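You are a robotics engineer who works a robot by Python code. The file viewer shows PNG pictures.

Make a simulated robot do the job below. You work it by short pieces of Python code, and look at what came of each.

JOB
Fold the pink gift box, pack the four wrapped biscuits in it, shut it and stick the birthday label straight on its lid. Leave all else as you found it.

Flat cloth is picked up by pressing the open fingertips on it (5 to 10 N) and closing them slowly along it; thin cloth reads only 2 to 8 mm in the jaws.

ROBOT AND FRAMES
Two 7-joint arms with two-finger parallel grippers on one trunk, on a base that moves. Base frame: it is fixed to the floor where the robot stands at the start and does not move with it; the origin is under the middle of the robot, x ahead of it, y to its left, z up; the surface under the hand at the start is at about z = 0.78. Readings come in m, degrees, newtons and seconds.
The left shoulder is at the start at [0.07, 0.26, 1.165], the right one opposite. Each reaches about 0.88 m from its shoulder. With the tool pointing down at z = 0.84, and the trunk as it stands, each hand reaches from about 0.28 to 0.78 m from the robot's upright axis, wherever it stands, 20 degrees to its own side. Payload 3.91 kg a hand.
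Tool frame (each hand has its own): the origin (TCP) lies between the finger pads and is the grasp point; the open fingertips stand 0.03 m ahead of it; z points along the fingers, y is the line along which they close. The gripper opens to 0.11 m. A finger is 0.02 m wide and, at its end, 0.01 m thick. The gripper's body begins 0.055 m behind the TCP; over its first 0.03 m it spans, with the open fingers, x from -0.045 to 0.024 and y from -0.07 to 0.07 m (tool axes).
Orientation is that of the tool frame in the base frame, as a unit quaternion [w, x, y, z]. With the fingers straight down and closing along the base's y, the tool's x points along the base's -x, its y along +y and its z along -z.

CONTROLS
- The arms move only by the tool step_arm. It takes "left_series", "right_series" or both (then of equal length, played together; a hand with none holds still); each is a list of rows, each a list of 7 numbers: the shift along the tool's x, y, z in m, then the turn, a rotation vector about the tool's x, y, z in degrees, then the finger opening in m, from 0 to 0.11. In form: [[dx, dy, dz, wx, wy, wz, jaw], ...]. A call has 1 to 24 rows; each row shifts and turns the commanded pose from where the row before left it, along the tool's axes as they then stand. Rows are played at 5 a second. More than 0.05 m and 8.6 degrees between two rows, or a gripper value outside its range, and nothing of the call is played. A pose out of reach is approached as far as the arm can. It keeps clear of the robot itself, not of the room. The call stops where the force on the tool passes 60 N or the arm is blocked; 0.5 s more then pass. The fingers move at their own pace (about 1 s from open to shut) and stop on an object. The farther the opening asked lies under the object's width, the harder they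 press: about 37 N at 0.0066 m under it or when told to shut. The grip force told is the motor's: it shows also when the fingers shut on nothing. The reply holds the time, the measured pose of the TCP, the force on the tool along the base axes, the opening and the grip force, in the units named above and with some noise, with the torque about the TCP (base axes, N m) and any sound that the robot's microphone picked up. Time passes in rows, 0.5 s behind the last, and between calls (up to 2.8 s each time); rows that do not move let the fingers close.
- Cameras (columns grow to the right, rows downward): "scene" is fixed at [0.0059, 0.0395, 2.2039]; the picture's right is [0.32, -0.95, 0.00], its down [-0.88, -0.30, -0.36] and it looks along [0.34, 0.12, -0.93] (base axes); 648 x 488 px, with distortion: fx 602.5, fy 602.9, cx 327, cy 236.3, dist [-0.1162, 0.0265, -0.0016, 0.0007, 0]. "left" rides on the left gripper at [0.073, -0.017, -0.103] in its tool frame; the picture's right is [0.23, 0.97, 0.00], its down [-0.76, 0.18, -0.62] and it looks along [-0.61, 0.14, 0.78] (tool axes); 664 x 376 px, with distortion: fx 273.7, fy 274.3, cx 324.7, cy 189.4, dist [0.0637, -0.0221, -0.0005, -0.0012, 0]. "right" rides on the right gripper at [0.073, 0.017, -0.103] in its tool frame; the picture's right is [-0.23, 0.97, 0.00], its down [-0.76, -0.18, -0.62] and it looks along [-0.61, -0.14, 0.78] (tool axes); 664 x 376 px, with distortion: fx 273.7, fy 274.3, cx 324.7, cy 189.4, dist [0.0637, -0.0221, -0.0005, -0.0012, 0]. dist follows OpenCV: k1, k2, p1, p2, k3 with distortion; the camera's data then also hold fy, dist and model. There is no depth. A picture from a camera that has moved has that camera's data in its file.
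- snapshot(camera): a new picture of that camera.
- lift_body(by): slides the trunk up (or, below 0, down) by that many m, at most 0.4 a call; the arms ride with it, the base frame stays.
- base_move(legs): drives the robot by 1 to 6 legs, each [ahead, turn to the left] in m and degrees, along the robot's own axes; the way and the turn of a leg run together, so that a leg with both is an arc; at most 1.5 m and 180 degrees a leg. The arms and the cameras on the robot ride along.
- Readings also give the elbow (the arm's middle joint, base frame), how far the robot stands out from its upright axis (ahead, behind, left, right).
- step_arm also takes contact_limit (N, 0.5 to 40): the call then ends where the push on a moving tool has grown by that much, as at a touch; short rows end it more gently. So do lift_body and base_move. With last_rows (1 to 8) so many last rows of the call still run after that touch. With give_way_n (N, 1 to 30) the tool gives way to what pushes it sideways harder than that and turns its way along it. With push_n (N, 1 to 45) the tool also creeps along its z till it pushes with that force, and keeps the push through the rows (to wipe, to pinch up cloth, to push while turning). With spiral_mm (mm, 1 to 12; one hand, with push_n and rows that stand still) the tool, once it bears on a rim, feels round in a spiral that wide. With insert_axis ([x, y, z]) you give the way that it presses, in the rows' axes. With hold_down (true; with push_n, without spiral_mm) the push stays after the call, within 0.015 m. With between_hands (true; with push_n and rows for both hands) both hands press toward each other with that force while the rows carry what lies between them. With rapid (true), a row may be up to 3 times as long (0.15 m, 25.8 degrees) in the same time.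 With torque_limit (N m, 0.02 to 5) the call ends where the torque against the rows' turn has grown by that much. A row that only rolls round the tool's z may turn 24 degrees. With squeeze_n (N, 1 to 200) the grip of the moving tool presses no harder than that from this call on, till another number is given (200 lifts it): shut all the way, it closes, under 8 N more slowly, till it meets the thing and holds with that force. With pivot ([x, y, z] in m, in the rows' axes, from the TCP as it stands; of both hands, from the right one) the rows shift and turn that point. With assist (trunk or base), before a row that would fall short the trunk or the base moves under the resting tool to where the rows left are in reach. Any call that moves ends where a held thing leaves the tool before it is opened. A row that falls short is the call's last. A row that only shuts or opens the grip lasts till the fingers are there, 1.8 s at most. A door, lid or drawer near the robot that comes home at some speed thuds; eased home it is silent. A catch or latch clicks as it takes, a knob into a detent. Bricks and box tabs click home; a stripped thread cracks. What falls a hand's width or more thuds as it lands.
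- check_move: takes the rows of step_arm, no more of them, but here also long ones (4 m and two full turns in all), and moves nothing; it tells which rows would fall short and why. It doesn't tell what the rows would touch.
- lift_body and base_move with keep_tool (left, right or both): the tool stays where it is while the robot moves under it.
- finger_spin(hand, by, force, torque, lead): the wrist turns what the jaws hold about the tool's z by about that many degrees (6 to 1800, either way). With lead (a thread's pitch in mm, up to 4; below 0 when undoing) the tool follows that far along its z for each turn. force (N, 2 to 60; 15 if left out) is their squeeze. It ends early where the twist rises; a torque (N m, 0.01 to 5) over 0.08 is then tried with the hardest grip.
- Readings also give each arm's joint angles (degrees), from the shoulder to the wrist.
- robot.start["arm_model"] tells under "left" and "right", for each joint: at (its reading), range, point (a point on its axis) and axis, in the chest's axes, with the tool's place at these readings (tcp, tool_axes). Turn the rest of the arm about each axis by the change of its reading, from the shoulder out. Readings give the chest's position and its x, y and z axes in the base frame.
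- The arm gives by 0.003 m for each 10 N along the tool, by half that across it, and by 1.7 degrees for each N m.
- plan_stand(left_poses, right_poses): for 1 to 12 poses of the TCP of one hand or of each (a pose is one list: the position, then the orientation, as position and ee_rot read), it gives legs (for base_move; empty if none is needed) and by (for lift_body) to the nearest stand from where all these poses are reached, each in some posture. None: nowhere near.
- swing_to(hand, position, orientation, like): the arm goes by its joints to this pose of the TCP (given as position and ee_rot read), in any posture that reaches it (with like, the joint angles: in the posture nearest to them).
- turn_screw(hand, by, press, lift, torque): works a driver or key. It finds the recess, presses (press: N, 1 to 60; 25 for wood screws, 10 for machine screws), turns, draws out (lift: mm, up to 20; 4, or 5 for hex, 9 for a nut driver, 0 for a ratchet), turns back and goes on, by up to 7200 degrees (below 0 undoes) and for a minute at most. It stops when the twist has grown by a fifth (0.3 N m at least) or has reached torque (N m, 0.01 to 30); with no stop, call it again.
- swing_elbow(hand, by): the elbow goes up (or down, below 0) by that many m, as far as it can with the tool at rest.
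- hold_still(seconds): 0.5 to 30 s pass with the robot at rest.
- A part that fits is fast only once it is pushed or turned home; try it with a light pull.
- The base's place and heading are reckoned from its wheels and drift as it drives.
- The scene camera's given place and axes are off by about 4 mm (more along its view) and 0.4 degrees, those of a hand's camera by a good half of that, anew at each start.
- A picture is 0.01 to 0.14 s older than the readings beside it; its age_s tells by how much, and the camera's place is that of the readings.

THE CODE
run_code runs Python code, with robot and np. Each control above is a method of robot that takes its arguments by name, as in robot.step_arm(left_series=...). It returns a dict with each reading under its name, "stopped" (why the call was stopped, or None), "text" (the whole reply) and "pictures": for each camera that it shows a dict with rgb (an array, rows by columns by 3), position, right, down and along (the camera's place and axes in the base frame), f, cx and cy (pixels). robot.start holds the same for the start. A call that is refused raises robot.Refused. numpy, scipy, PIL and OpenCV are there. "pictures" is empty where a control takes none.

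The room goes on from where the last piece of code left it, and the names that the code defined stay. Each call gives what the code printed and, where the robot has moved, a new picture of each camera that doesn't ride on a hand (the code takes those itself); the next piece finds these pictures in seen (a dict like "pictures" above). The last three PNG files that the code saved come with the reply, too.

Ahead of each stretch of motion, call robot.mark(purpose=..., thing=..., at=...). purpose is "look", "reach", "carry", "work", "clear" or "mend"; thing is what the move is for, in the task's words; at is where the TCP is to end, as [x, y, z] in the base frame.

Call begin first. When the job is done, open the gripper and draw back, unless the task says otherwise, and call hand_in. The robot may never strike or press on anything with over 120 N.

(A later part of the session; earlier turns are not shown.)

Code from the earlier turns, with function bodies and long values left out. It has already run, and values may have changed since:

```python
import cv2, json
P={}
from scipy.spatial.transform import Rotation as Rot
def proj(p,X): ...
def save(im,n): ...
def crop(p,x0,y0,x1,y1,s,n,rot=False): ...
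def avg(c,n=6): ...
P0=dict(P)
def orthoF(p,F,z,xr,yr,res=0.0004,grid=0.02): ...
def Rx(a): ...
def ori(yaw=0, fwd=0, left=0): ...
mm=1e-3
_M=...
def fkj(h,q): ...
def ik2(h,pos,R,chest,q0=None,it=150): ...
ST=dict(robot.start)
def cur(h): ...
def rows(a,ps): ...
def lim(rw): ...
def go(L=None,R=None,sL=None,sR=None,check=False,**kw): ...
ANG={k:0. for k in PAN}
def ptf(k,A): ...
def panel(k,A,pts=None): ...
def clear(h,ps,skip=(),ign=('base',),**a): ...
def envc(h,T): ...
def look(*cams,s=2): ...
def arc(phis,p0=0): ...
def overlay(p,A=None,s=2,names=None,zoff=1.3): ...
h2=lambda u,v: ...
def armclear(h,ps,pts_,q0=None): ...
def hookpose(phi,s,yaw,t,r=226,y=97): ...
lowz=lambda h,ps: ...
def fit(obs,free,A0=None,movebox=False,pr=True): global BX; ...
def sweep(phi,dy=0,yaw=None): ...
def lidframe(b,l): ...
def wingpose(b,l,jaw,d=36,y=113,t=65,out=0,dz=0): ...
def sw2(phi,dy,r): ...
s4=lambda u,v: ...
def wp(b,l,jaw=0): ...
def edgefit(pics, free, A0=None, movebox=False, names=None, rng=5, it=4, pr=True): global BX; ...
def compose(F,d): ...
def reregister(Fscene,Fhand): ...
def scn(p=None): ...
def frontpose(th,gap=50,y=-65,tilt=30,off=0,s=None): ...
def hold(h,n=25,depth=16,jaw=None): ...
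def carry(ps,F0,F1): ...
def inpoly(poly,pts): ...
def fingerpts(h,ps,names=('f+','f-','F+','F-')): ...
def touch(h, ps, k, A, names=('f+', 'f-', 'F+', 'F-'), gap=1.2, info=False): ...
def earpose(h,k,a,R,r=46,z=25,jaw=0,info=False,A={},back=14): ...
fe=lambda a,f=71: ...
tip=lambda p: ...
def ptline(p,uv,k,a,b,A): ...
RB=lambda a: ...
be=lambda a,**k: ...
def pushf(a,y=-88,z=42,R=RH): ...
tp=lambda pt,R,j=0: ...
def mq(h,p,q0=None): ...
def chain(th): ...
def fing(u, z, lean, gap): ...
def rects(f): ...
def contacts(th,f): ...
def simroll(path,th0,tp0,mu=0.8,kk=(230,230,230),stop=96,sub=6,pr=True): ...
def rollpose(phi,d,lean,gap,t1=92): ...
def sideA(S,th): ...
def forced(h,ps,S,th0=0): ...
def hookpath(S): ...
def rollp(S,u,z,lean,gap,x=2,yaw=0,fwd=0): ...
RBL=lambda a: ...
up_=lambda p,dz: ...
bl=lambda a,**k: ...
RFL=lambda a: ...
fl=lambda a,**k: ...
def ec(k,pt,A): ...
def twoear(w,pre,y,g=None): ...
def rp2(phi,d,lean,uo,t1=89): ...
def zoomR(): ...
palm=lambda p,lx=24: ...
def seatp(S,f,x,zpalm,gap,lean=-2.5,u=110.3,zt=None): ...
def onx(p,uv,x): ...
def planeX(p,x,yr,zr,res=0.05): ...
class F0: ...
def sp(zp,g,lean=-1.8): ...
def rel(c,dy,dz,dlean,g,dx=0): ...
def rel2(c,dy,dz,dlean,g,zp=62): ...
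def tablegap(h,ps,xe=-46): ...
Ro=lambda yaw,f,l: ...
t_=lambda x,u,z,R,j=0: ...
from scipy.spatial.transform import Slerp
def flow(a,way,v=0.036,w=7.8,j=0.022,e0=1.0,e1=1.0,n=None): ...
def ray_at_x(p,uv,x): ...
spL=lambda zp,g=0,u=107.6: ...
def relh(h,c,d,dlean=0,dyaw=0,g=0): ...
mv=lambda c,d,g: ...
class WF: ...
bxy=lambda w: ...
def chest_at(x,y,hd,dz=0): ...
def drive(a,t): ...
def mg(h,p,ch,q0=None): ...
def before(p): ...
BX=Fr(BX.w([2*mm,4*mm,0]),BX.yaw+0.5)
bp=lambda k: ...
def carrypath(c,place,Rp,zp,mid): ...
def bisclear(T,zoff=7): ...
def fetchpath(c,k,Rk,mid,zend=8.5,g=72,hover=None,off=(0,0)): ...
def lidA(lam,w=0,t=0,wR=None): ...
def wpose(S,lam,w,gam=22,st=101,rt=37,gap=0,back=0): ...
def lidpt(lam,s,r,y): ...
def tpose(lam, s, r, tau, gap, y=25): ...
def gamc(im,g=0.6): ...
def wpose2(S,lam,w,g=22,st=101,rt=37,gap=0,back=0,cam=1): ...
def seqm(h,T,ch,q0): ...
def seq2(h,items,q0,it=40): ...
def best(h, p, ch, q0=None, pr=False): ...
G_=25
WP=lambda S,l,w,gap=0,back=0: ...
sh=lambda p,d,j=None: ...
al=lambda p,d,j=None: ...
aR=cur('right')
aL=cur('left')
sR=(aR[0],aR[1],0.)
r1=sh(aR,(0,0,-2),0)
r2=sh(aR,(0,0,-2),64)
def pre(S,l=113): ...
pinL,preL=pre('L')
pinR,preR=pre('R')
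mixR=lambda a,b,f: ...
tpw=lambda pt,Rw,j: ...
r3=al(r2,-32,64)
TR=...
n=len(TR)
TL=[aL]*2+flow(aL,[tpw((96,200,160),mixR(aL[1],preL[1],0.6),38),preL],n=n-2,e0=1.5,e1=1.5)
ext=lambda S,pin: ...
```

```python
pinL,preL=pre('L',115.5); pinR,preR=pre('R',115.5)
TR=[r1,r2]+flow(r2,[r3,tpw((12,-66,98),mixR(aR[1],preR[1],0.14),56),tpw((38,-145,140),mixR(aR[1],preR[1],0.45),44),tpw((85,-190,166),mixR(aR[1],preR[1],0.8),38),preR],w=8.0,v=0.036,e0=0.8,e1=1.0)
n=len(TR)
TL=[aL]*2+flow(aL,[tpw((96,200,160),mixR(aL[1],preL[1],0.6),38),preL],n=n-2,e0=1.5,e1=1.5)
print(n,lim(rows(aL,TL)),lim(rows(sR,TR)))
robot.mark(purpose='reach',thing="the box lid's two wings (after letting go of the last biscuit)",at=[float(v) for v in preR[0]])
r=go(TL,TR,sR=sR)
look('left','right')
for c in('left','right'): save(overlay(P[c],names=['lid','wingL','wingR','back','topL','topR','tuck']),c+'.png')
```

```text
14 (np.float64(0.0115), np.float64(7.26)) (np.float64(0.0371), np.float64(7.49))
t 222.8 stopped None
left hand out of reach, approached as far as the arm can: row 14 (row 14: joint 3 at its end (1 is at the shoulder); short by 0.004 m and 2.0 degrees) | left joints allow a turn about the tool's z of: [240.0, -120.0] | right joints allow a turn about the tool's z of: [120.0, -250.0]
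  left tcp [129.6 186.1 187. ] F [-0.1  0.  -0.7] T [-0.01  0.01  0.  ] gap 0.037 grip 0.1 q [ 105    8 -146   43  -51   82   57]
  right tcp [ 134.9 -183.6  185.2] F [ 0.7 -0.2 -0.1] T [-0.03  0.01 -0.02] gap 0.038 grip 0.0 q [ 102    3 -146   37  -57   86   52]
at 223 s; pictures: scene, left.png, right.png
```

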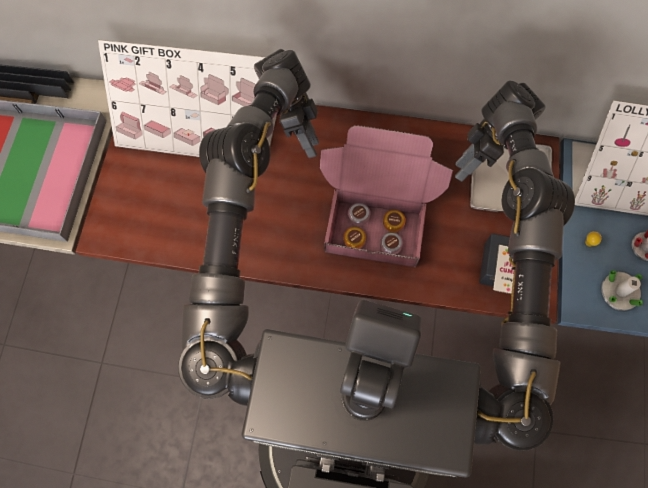

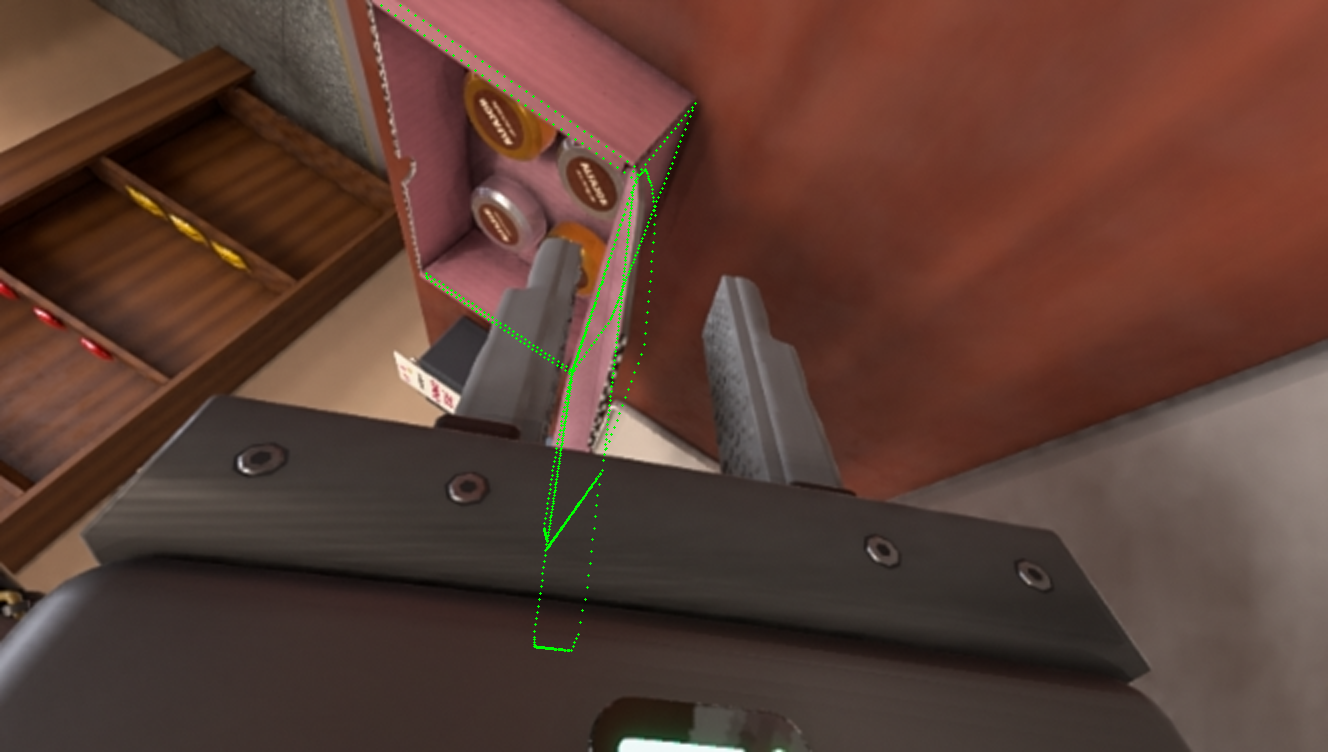

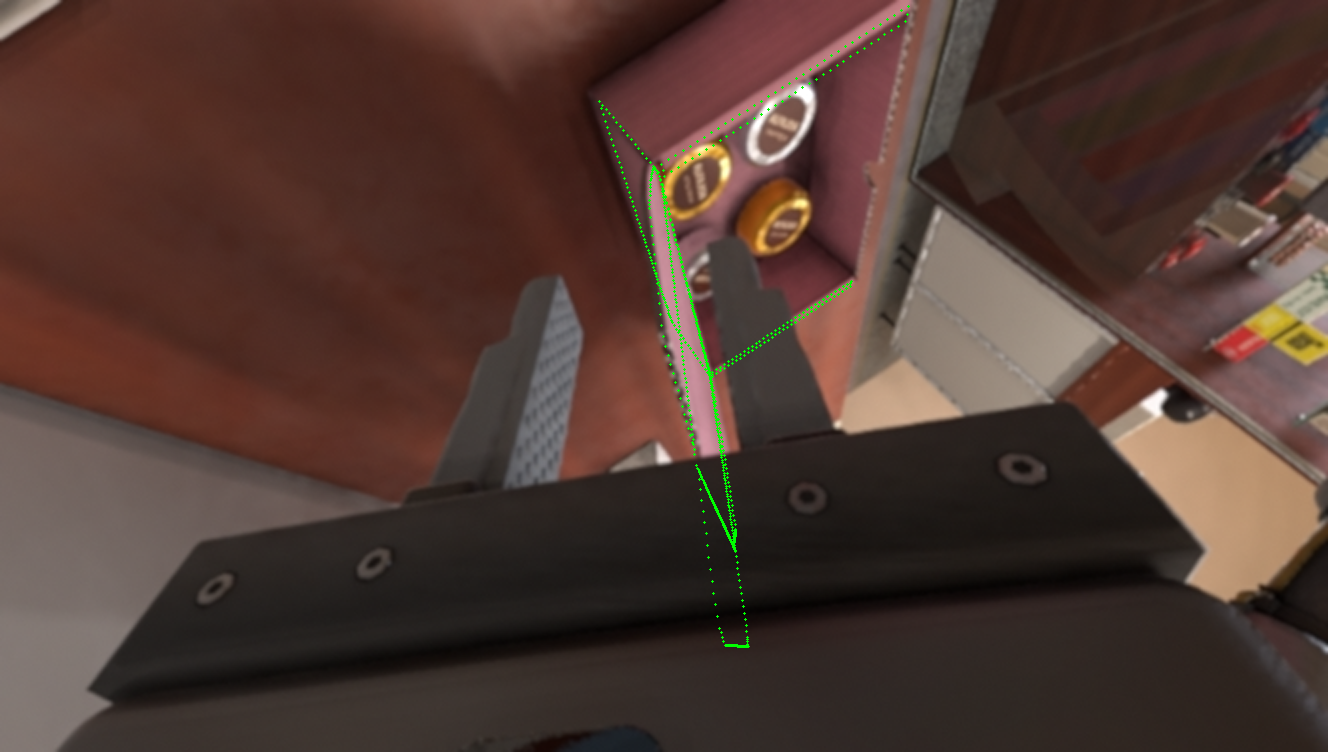

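```python
print(robot.check_move(left_series=[[0,0,0,0,0,0,0.038]],right_series=[[0,0,0,0,0,0,0.038]])['text'])
for h,p in(('left',preL),('right',preR)):
    c=cur(h); print(h,(BX.R.T@(c[0]-p[0])*1000).round(1),np.degrees(BX.R.T@Rot.from_matrix(c[1]@p[1].T).as_rotvec()).round(1))
print(ST['robot x, y, heading'],ST['chest position'],ST['stands out'])
pts=np.array([[x,y,z] for x in(-0.5,-0.3) for y in(-0.4,0,0.4) for z in(0,0.8)])
ps=scn()
for c,p in(('left',P['left']),('right',P['right']),('scene',ps)): print(c,proj(p,pts).round(0).tolist())
PW={c:P[c] for c in('left','right')}
look('scene')
save(cv2.resize(gamc(P['right']['rgb']),None,fx=2,fy=2),'right.png'); save(cv2.resize(gamc(P['left']['rgb']),None,fx=2,fy=2),'left.png')
```

```text
every row is in reach
left [-4.9  3.6  0.4] [ 1.1 -0.9  3.4]
right [ 0.4 -1.2 -1.4] [ 0.1  0.  -0.1]
[0.0587, 0.0108, 8.7] [0.0623, 0.0108, 1.1637] [0.776, 0.284, 0.372, 0.337]
left [[137.0, -123.0], [-10000.0, -10000.0], [-10000.0, -10000.0], [-10000.0, -10000.0], [-10000.0, -10000.0], [-10000.0, -10000.0], [182.0, -84.0], [-49.0, -0.0], [178.0, -245.0], [-10000.0, -10000.0], [-10000.0, -10000.0], [-10000.0, -10000.0]]
right [[-10000.0, -10000.0], [-10000.0, -10000.0], [505.0, -223.0], [-10000.0, -10000.0], [466.0, -65.0], [669.0, 21.0], [-10000.0, -10000.0], [-10000.0, -10000.0], [457.0, -215.0], [-10000.0, -10000.0], [428.0, -48.0], [624.0, 48.0]]
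scene [[410.0, 657.0], [459.0, 779.0], [293.0, 616.0], [269.0, 710.0], [180.0, 572.0], [90.0, 636.0], [427.0, 595.0], [486.0, 675.0], [312.0, 555.0], [301.0, 611.0], [201.0, 514.0], [126.0, 543.0]]
at 223 s; pictures: scene, scene.png, right.png, left.png
```

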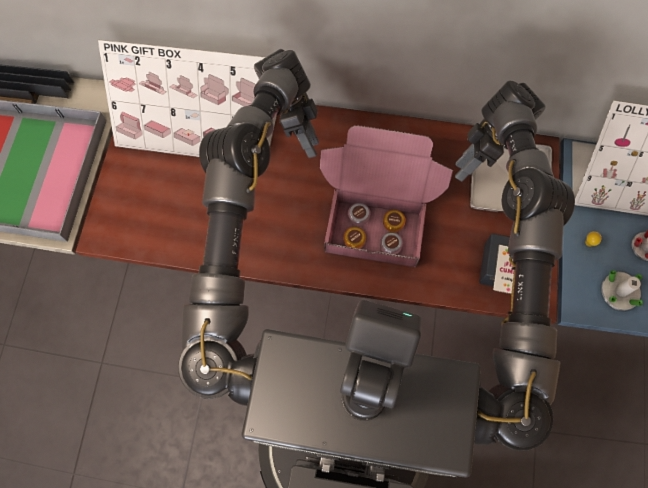

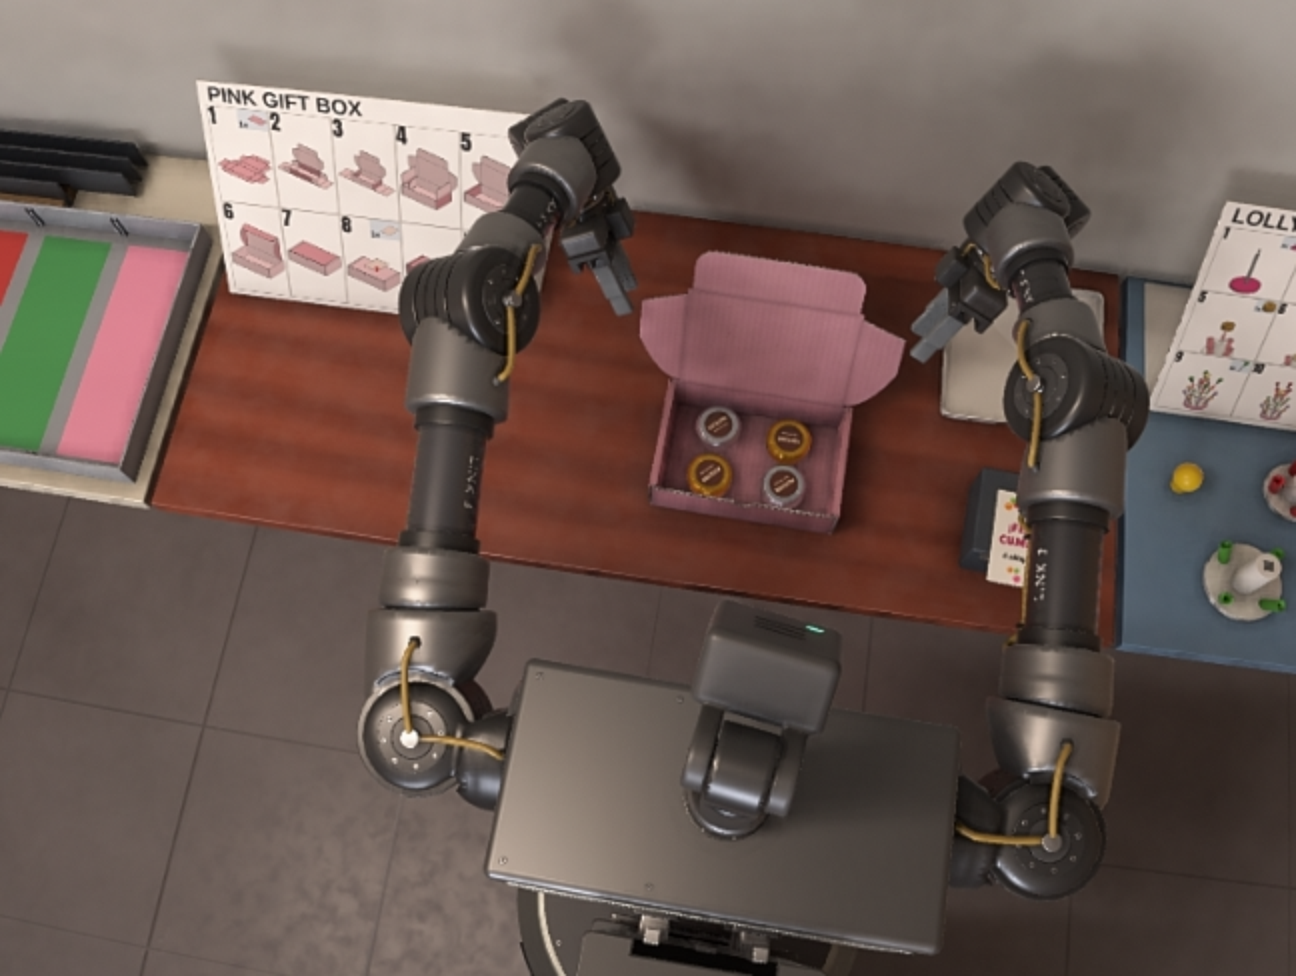

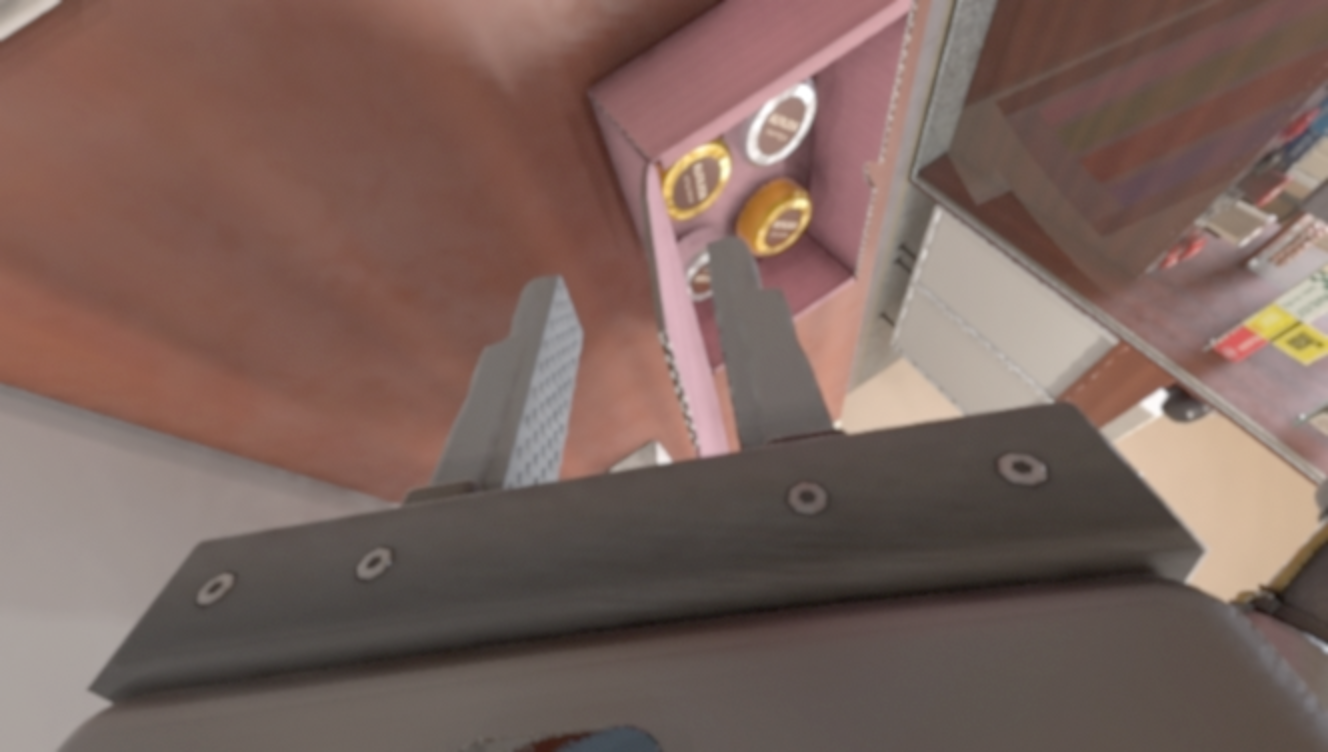

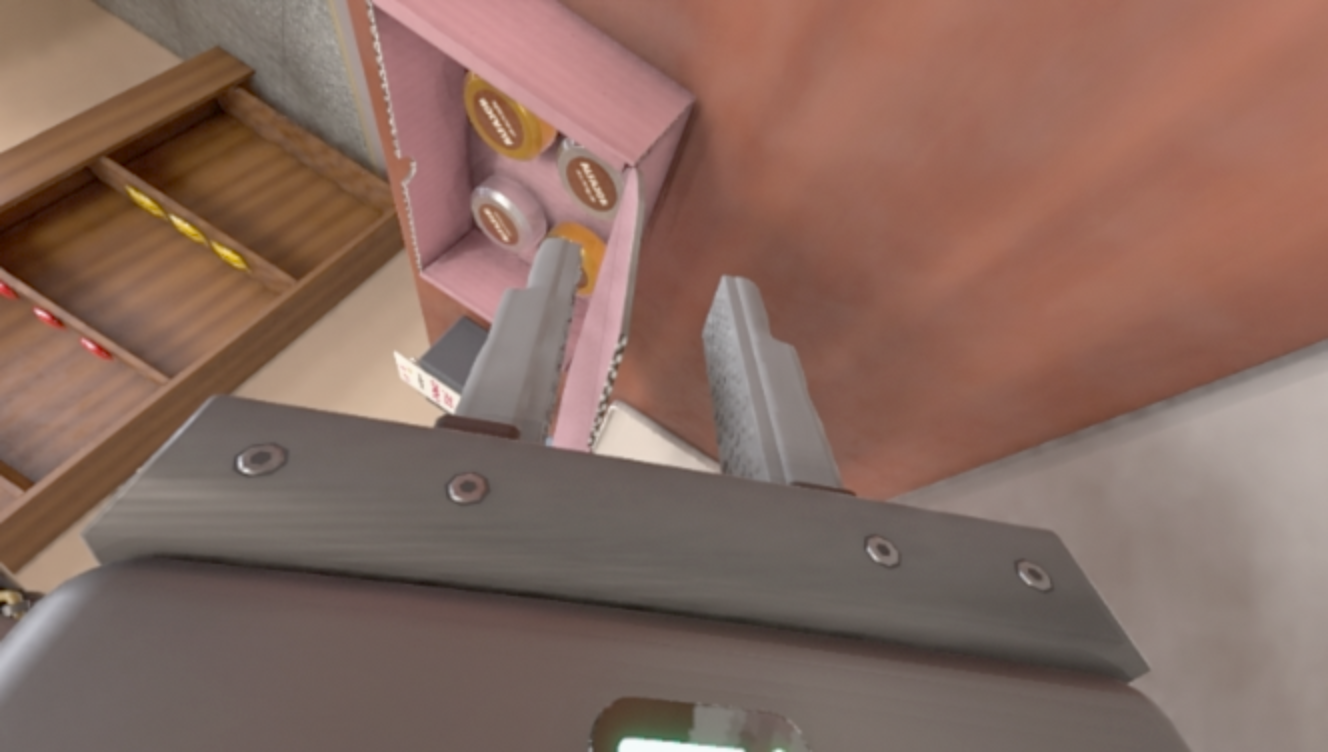

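```python
pinL=WP('L',115.5,5,20); pinR=WP('R',116,1,20)
aL=cur('left'); aR=cur('right')
TL=flow(aL,[pinL],n=3); TR=flow(aR,[pinR],n=3)
r=go(TL,TR,check=True)
robot.mark(purpose='reach',thing="the box lid's two wings",at=[float(v) for v in pinR[0]])
r=go(TL,TR,squeeze_n=200)
def err(h,p):
    c=cur(h); print(h,'err',(BX.R.T@((c[0]+c[1][:,2]*.03)-(p[0]+p[1][:,2]*.03))*1000).round(1),np.degrees(BX.R.T@Rot.from_matrix(c[1]@p[1].T).as_rotvec()).round(1))
err('left',pinL); err('right',pinR)
look('left','right')
```

```text
left_series 3 (np.float64(0.0194), np.float64(0.89))
right_series 3 (np.float64(0.0183), np.float64(0.55))
every row is in reach
t 224.1 stopped None
left joints allow a turn about the tool's z of: [250.0, -130.0] | right joints allow a turn about the tool's z of: [130.0, -260.0]
  left tcp [123.5 149.3 176.3] F [0.6 0.4 0.1] T [ 0.03 -0.    0.01] gap 0.0202 grip 0.1 q [ 104    6 -141   45  -55   77   59]
  right tcp [ 126.5 -149.4  172.6] F [ 0.6 -0.1  0.1] T [0.02 0.01 0.  ] gap 0.0197 grip 0.0 q [ 101    1 -140   38  -62   80   52]
left err [ 0.4 -0.3  0.3] [-0.2  0.  -0.1]
right err [-0.5  0.2 -1.6] [-0.1  0.1  0.1]
at 224 s; pictures: scene, left.png, right.png
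```

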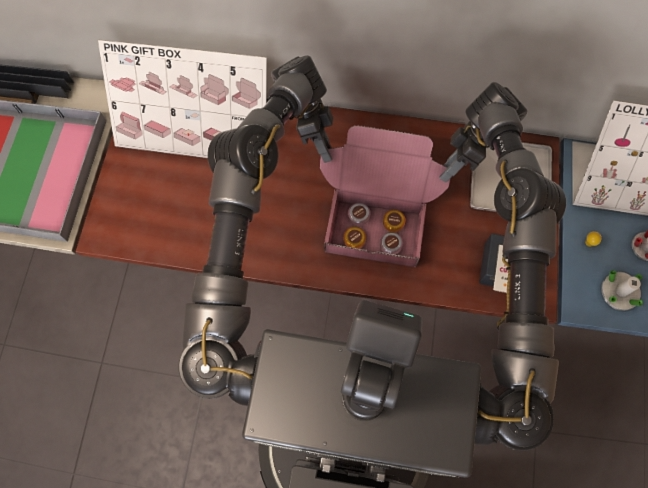

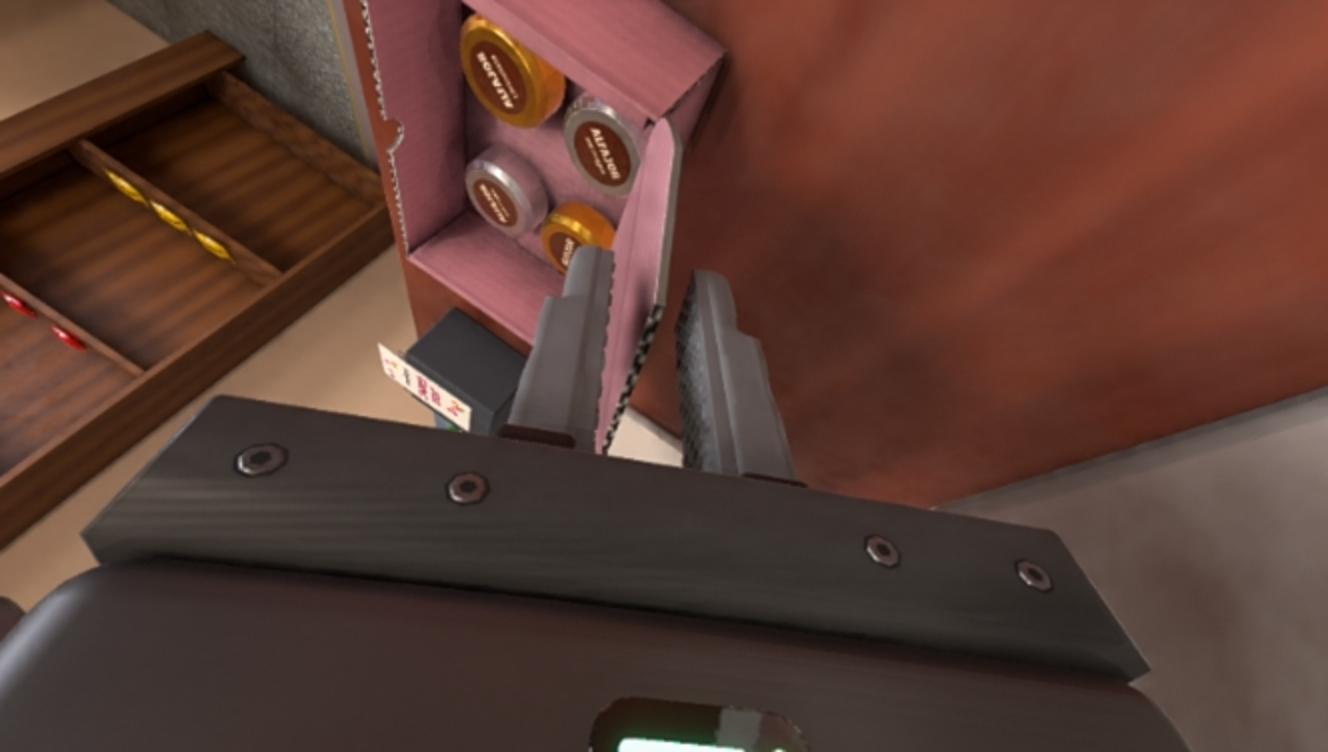

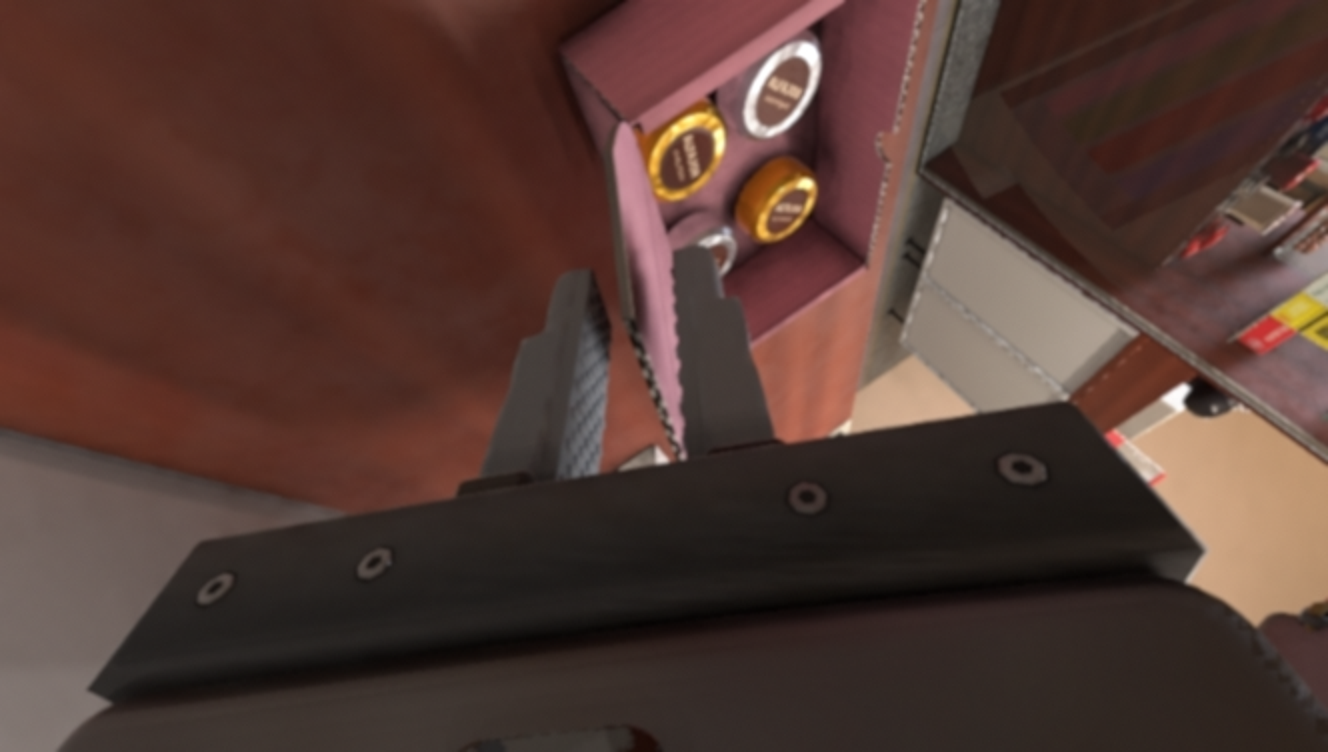

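```python
A=lidA(116.5,6,0,1)
for c,box in(('left',(1100,120,1560,1000)),('right',(1080,120,1540,1000))):
    p=dict(P[c]); p['rgb']=gamc(p['rgb'],0.7)
    im=overlay(p,A,s=4,names=['lid','wingL','wingR','back','topL','topR'],zoff=0)
    globals()['im_'+c]=im[box[1]:box[3],box[0]:box[2]]
save(cv2.resize(np.hstack([im_left,im_right]),None,fx=1.4,fy=1.4),'z.png')
for c,S in(('left','L'),('right','R')):
    s=1 if S=='L' else -1
    print(c,proj(P[c],panel('wing'+S,dict(ANG,**A),np.array([[199,s*155,0.],[175,s*144,0],[137,s*102,0]]))).round(1))
```

```text
left [[340.6  80.8]
 [338.4  66.3]
 [329.   76.7]]
right [[308.8  80.5]
 [311.1  66.2]
 [321.3  76.7]]
at 224 s; pictures: z.png
```

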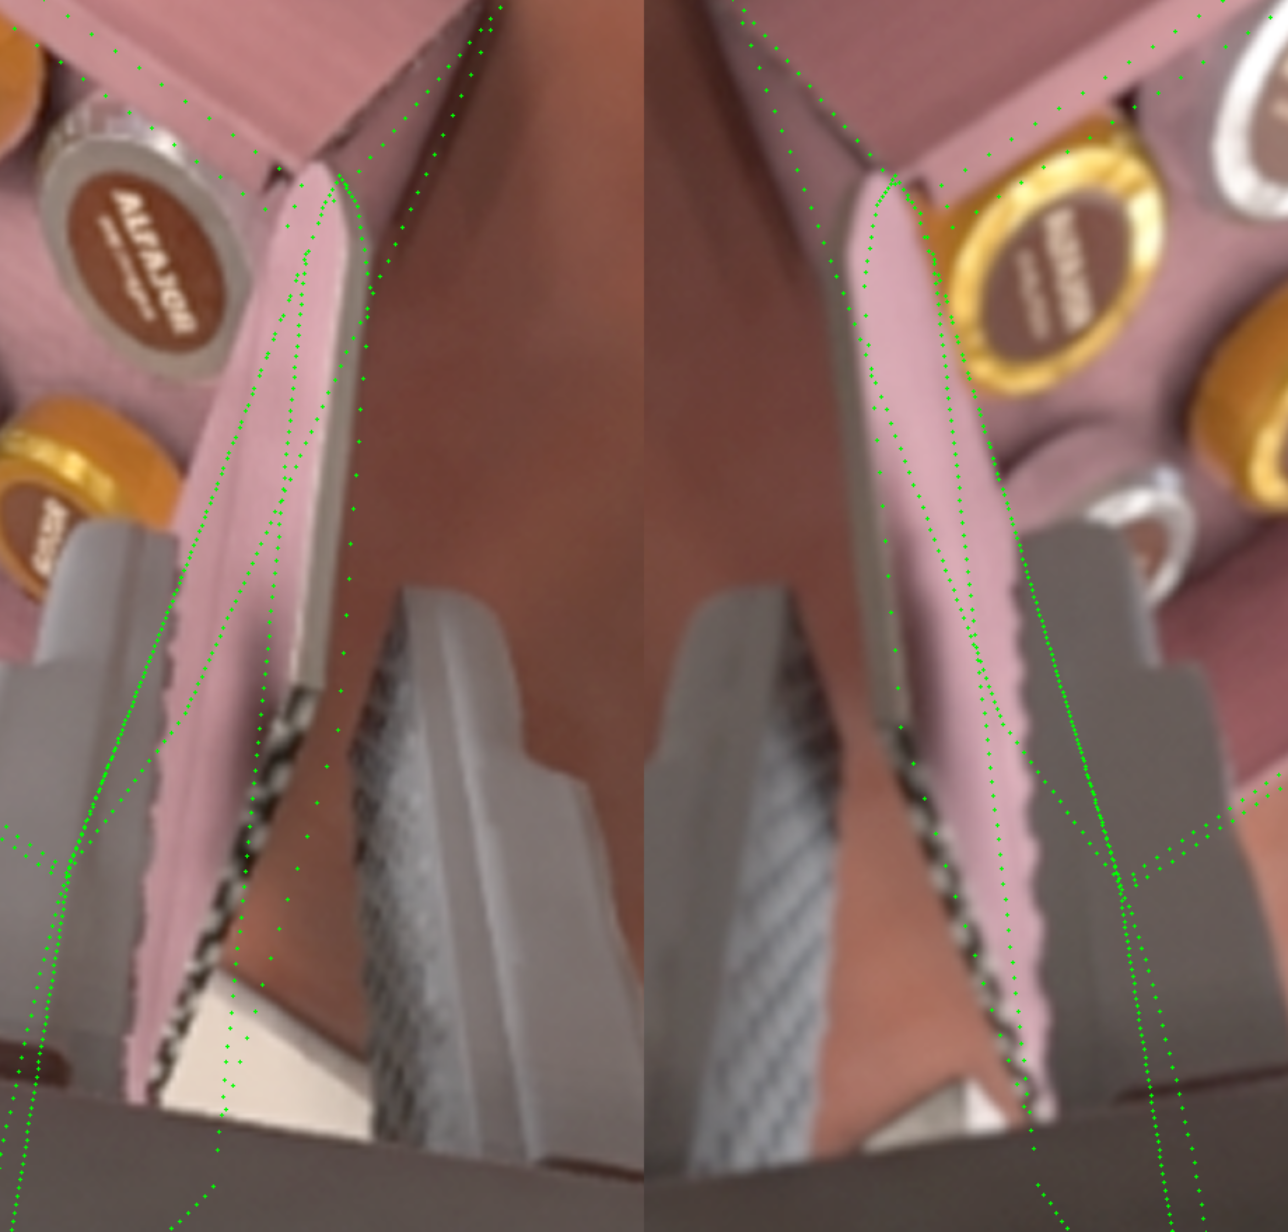

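```python
def zoomgrid(items,s=12,w=17,name='z.png',g=0.7,cols=4):
    tiles=[]
    for p,X,lab in items:
        uv=proj(p,X)[0]; u0,v0=int(round(uv[0]))-w,int(round(uv[1]))-w
        im=cv2.copyMakeBorder(gamc(p['rgb'],g),100,100,100,100,cv2.BORDER_CONSTANT)[v0+100:v0+100+2*w,u0+100:u0+100+2*w]
        im=cv2.resize(im,None,fx=s,fy=s,interpolation=cv2.INTER_CUBIC)
        c=((uv-[u0,v0]+0.5)*s-0.5).round().astype(int)
        cv2.drawMarker(im,tuple(int(v) for v in c),(0,255,0),cv2.MARKER_CROSS,14,1)
        for k in range(-15,16,5):
            for l in range(-15,16,5): cv2.circle(im,(int(c[0]+k*s),int(c[1]+l*s)),1,(0,255,255),-1)
        cv2.putText(im,f'{lab} {uv[0]:.1f},{uv[1]:.1f}',(3,14),0,0.5,(255,255,0),1); tiles.append(im)
    while len(tiles)%cols: tiles.append(tiles[0]*0)
    save(np.vstack([np.hstack(tiles[i:i+cols]) for i in range(0,len(tiles),cols)]),name)
B=lambda *v: BX.w(np.array([v],float)*mm)
wc=lambda S:panel('wing'+S,dict(ANG,**A),np.array([[249,(1 if S=='L' else -1)*155,0.]]))
zoomgrid([(P['left'],B(73.5,113.2,65),'L backtop'),(P['left'],B(73.5,113.2,0),'L backbot'),(P['left'],B(-69.5,-104.3,65),'L far front'),(P['left'],wc('L'),'L wing'),
          (P['right'],B(73.5,-113.2,65),'R backtop'),(P['right'],B(73.5,-113.2,0),'R backbot'),(P['right'],B(-69.5,104.3,65),'R far front'),(P['right'],wc('R'),'R wing'),
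          (PW['left'],B(-69.5,0,56),'L notch'),(PW['right'],B(-69.5,0,56),'R notch'),(PW['right'],B(-69.5,-104.3,65),'R near front'),(PW['left'],wc('L'),'L wing prev')])
```

```text
at 224 s; pictures: z.png
```

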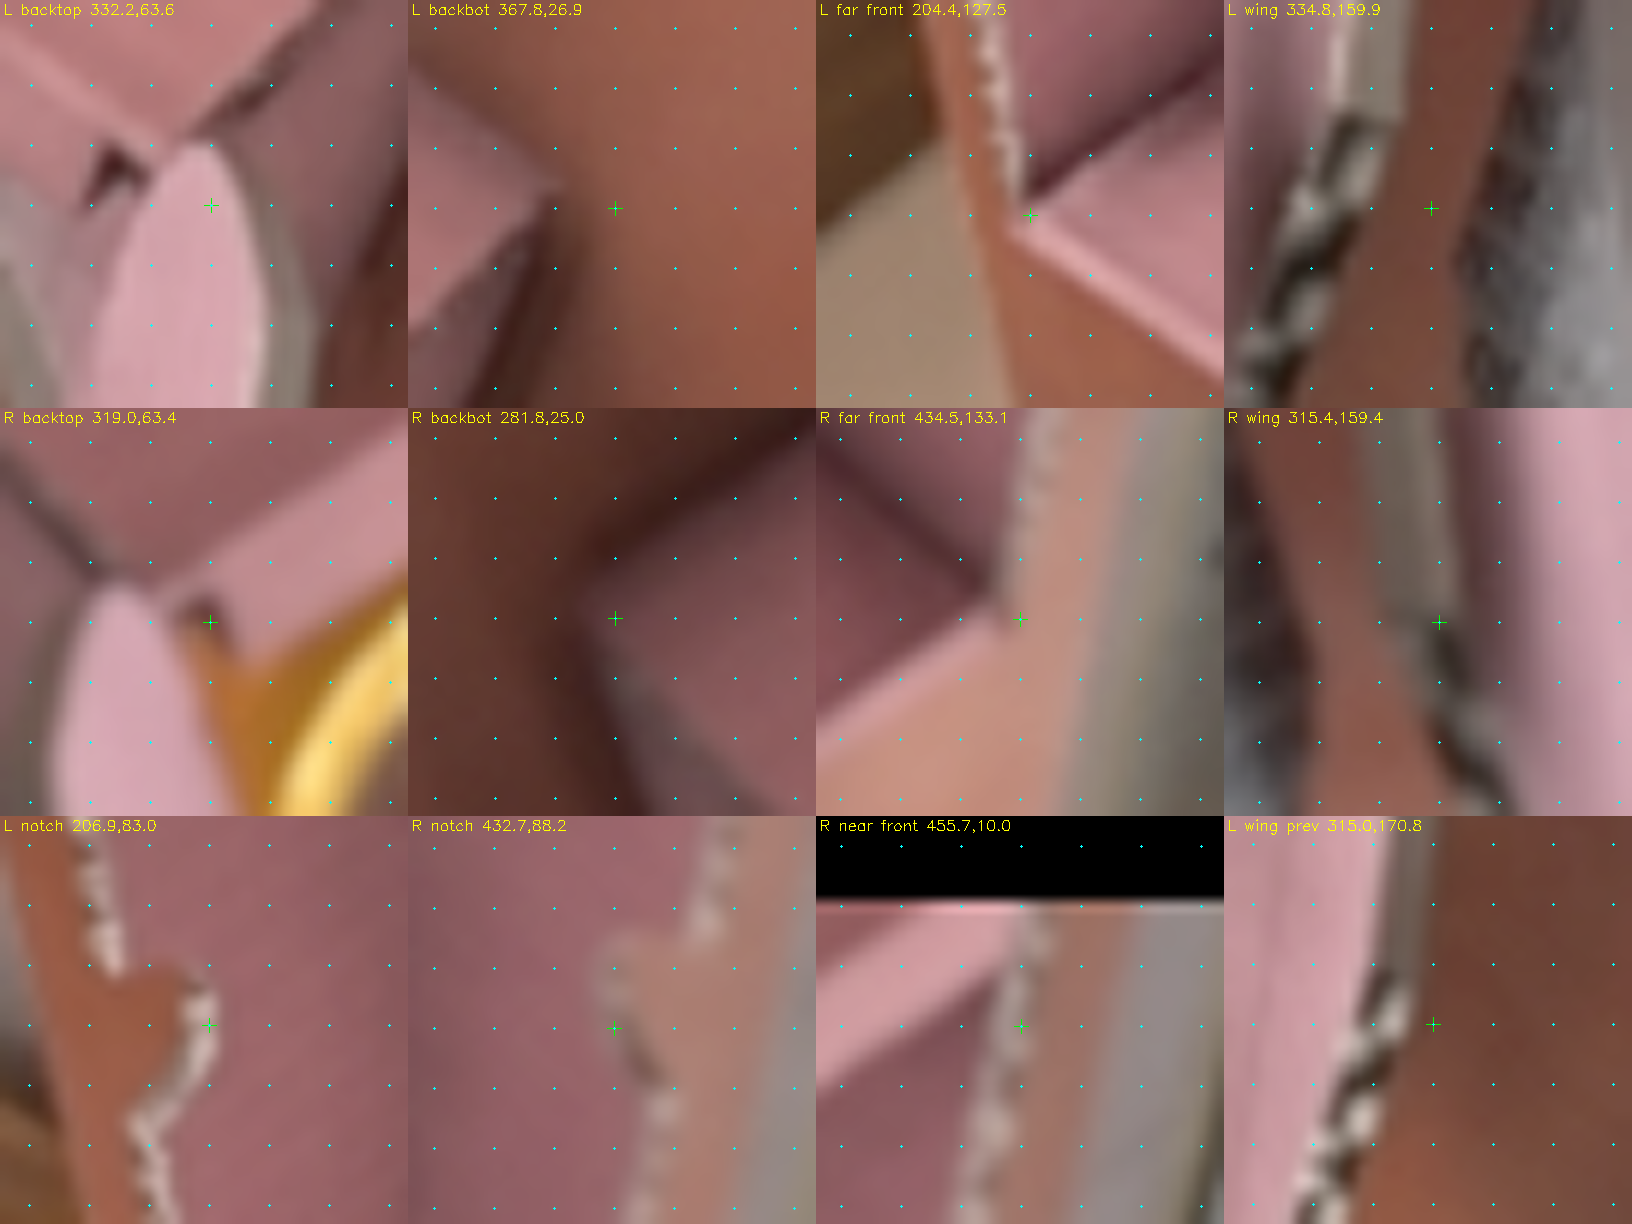

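```python
def ease(n,e0=1.5,e1=1.5):
    tt=np.linspace(0,n,n*20+1); vel=np.minimum(1,np.minimum((tt+1e-3)/e0,(n-tt+1e-3)/e1)); u=np.r_[0,np.cumsum((vel[1:]+vel[:-1])/2)]; return (u/u[-1])[20::20]
aL=cur('left'); aR=cur('right')
gL=(aL[0],aL[1],0.); gR=sh(aR,(0,0,0),0)
u=ease(11)
offR=(aR[0]-pinR[0]); offL=(aL[0]-pinL[0])
# the right hand grips 1.6 mm lower on its wing than nominal: keep that in the wing's frame
def wingfix(S,p,l,w):
    Rk,t=ptf('wing'+S,dict(ANG,**lidA(l,w))); return Rk.T@(BX.l(p[0])*1000-t),Rk.T@BX.R.T@p[1]
GF={'L':wingfix('L',aL,115.5,5),'R':wingfix('R',aR,116,1)}
def WG(S,l,w,gap=0,dz=0):
    Rk,t=ptf('wing'+S,dict(ANG,**lidA(l,w))); return (BX.w((Rk@GF[S][0]+t+[0,0,dz])*mm),BX.R@Rk@GF[S][1],gap*mm)
TL=[gL]+[WG('L',115.5+(86-115.5)*x,5+(58-5)*x,dz=-0.7*x) for x in u]
TR=[gR]+[WG('R',116+(86-116)*x,1+(58-1)*x,dz=-0.7*x) for x in u]
r=go(TL,TR,check=True)
if 'every row' in r['text']:
    robot.mark(purpose='work',thing="fold the lid's wings in and bring the lid forward",at=[float(v) for v in TR[-1][0]])
    r=go(TL,TR); cL,cR=TL[-1],TR[-1]
    err('left',cL); err('right',cR)
    look('left','right')
    for c in('left','right'): save(overlay(P[c],lidA(86,58),names=['lid','wingL','wingR','back','topL','topR','front'],zoff=0),c+'.png')
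```

```text
left_series 12 (np.float64(0.0112), np.float64(6.38))
right_series 12 (np.float64(0.0115), np.float64(6.78))
every row is in reach
t 227.4 stopped None
left joints allow a turn about the tool's z of: [320.0, -30.0] | right joints allow a turn about the tool's z of: [20.0, -320.0]
  left tcp [ 25.4 128.  183.5] F [ 1.1 -0.7  2.7] T [ 0.05  0.04 -0.04] gap 0.0017 grip 37.1 q [ 104   33 -101  120  -66  -16  142]
  right tcp [  24.5 -128.1  183.1] F [-1.   1.6 -0.5] T [-0.   -0.17  0.12] gap 0.002 grip 37.5 q [102  26 -99 119 -70 -18 150]
left err [-0.1  0.7  0.8] [ 0.  -0.1 -0.1]
right err [-1.1 -0.7  2.5] [ 0.1 -0.6  0.3]
at 227 s; pictures: scene, left.png, right.png
```

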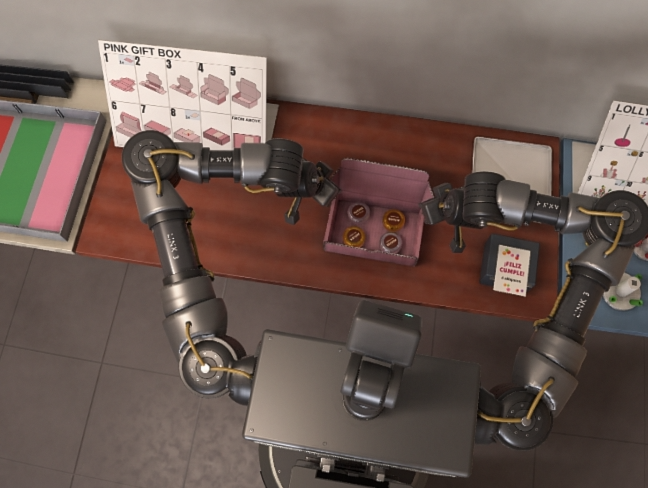

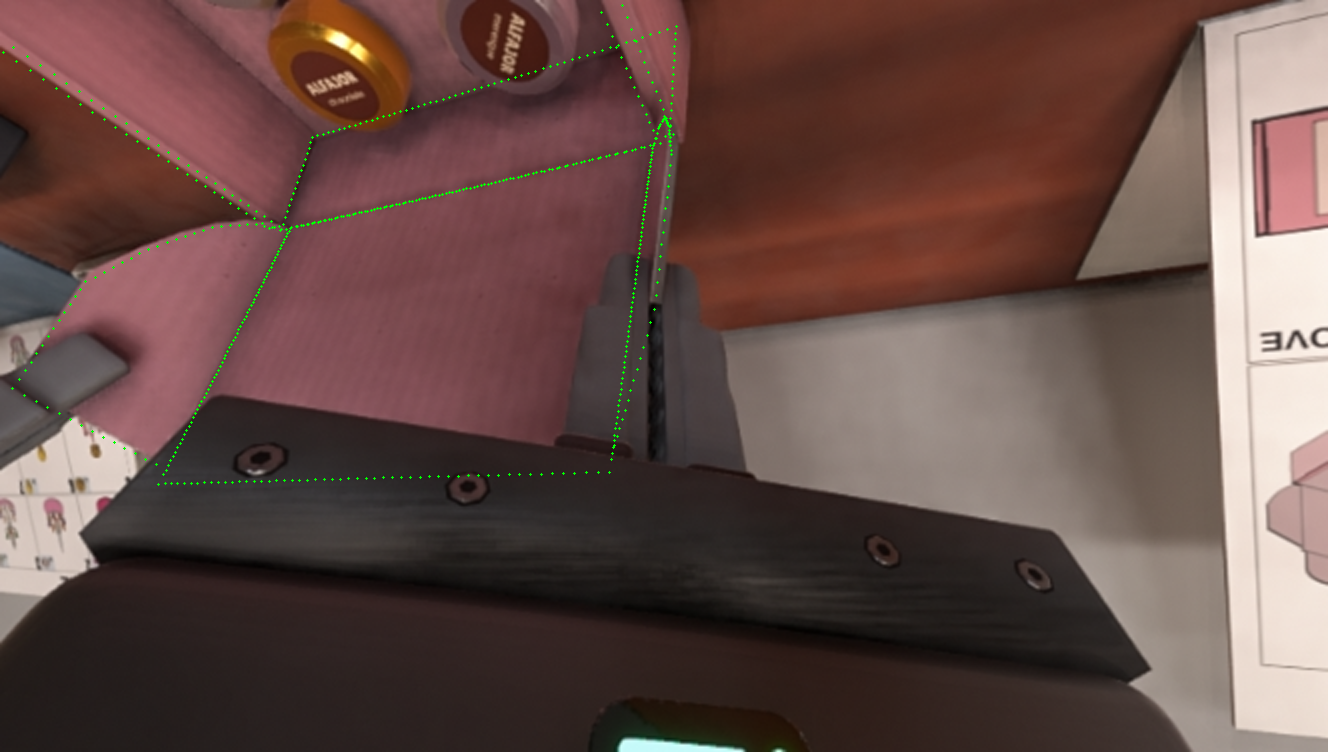

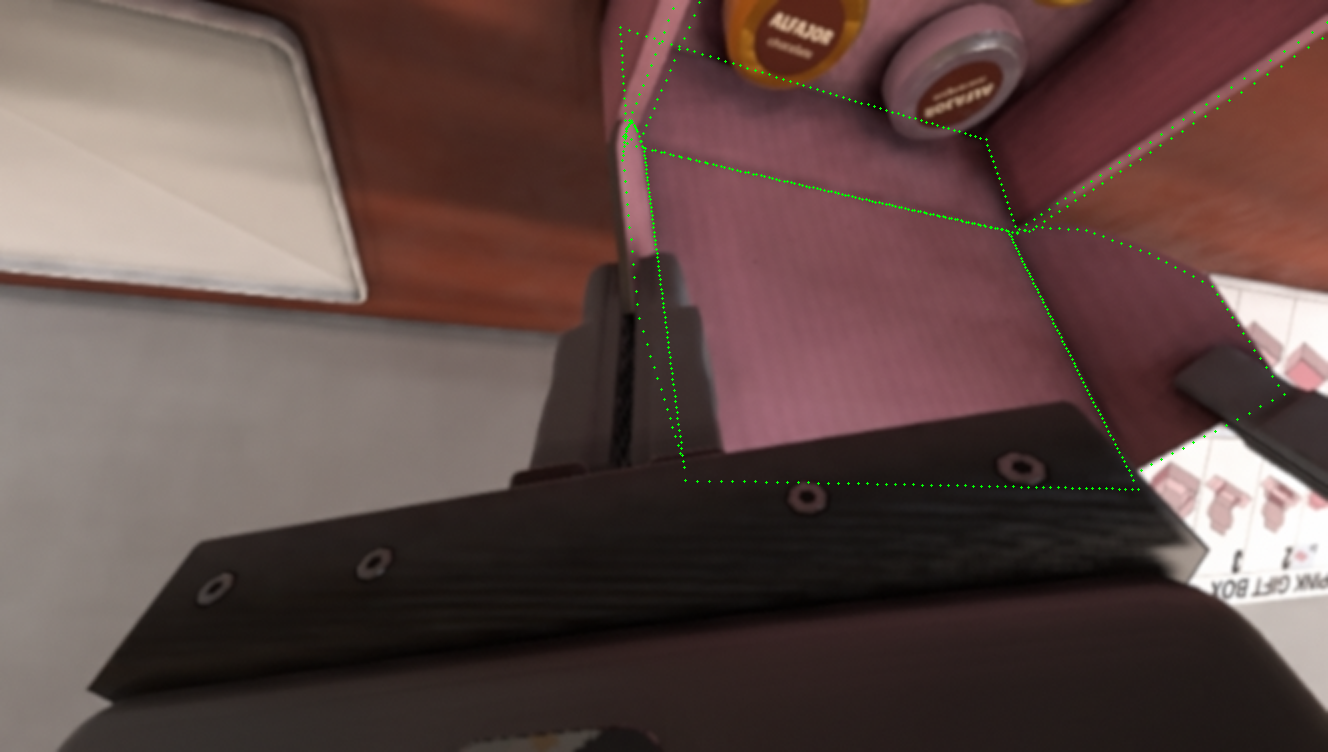

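```python
SL=scn(avg('scene',10))
save(orthoF(SL,BX,0.070,(-0.16,0.06),(-0.42,-0.22),res=0.00022),'lab.png')
crop(SL,470,225,550,305,12,'lab2.png')
print(BX.o,BX.yaw, ST['chest position'])
im=gamc(P0['right']['rgb'],0.8); save(cv2.resize(im,None,fx=2,fy=2),'p0r.png')
```

```text
[0.55926858 0.10877652 0.7808    ] 7.841716620963442 [0.0623, 0.0106, 1.1633]
at 227 s; pictures: lab.png, lab2.png, p0r.png
```

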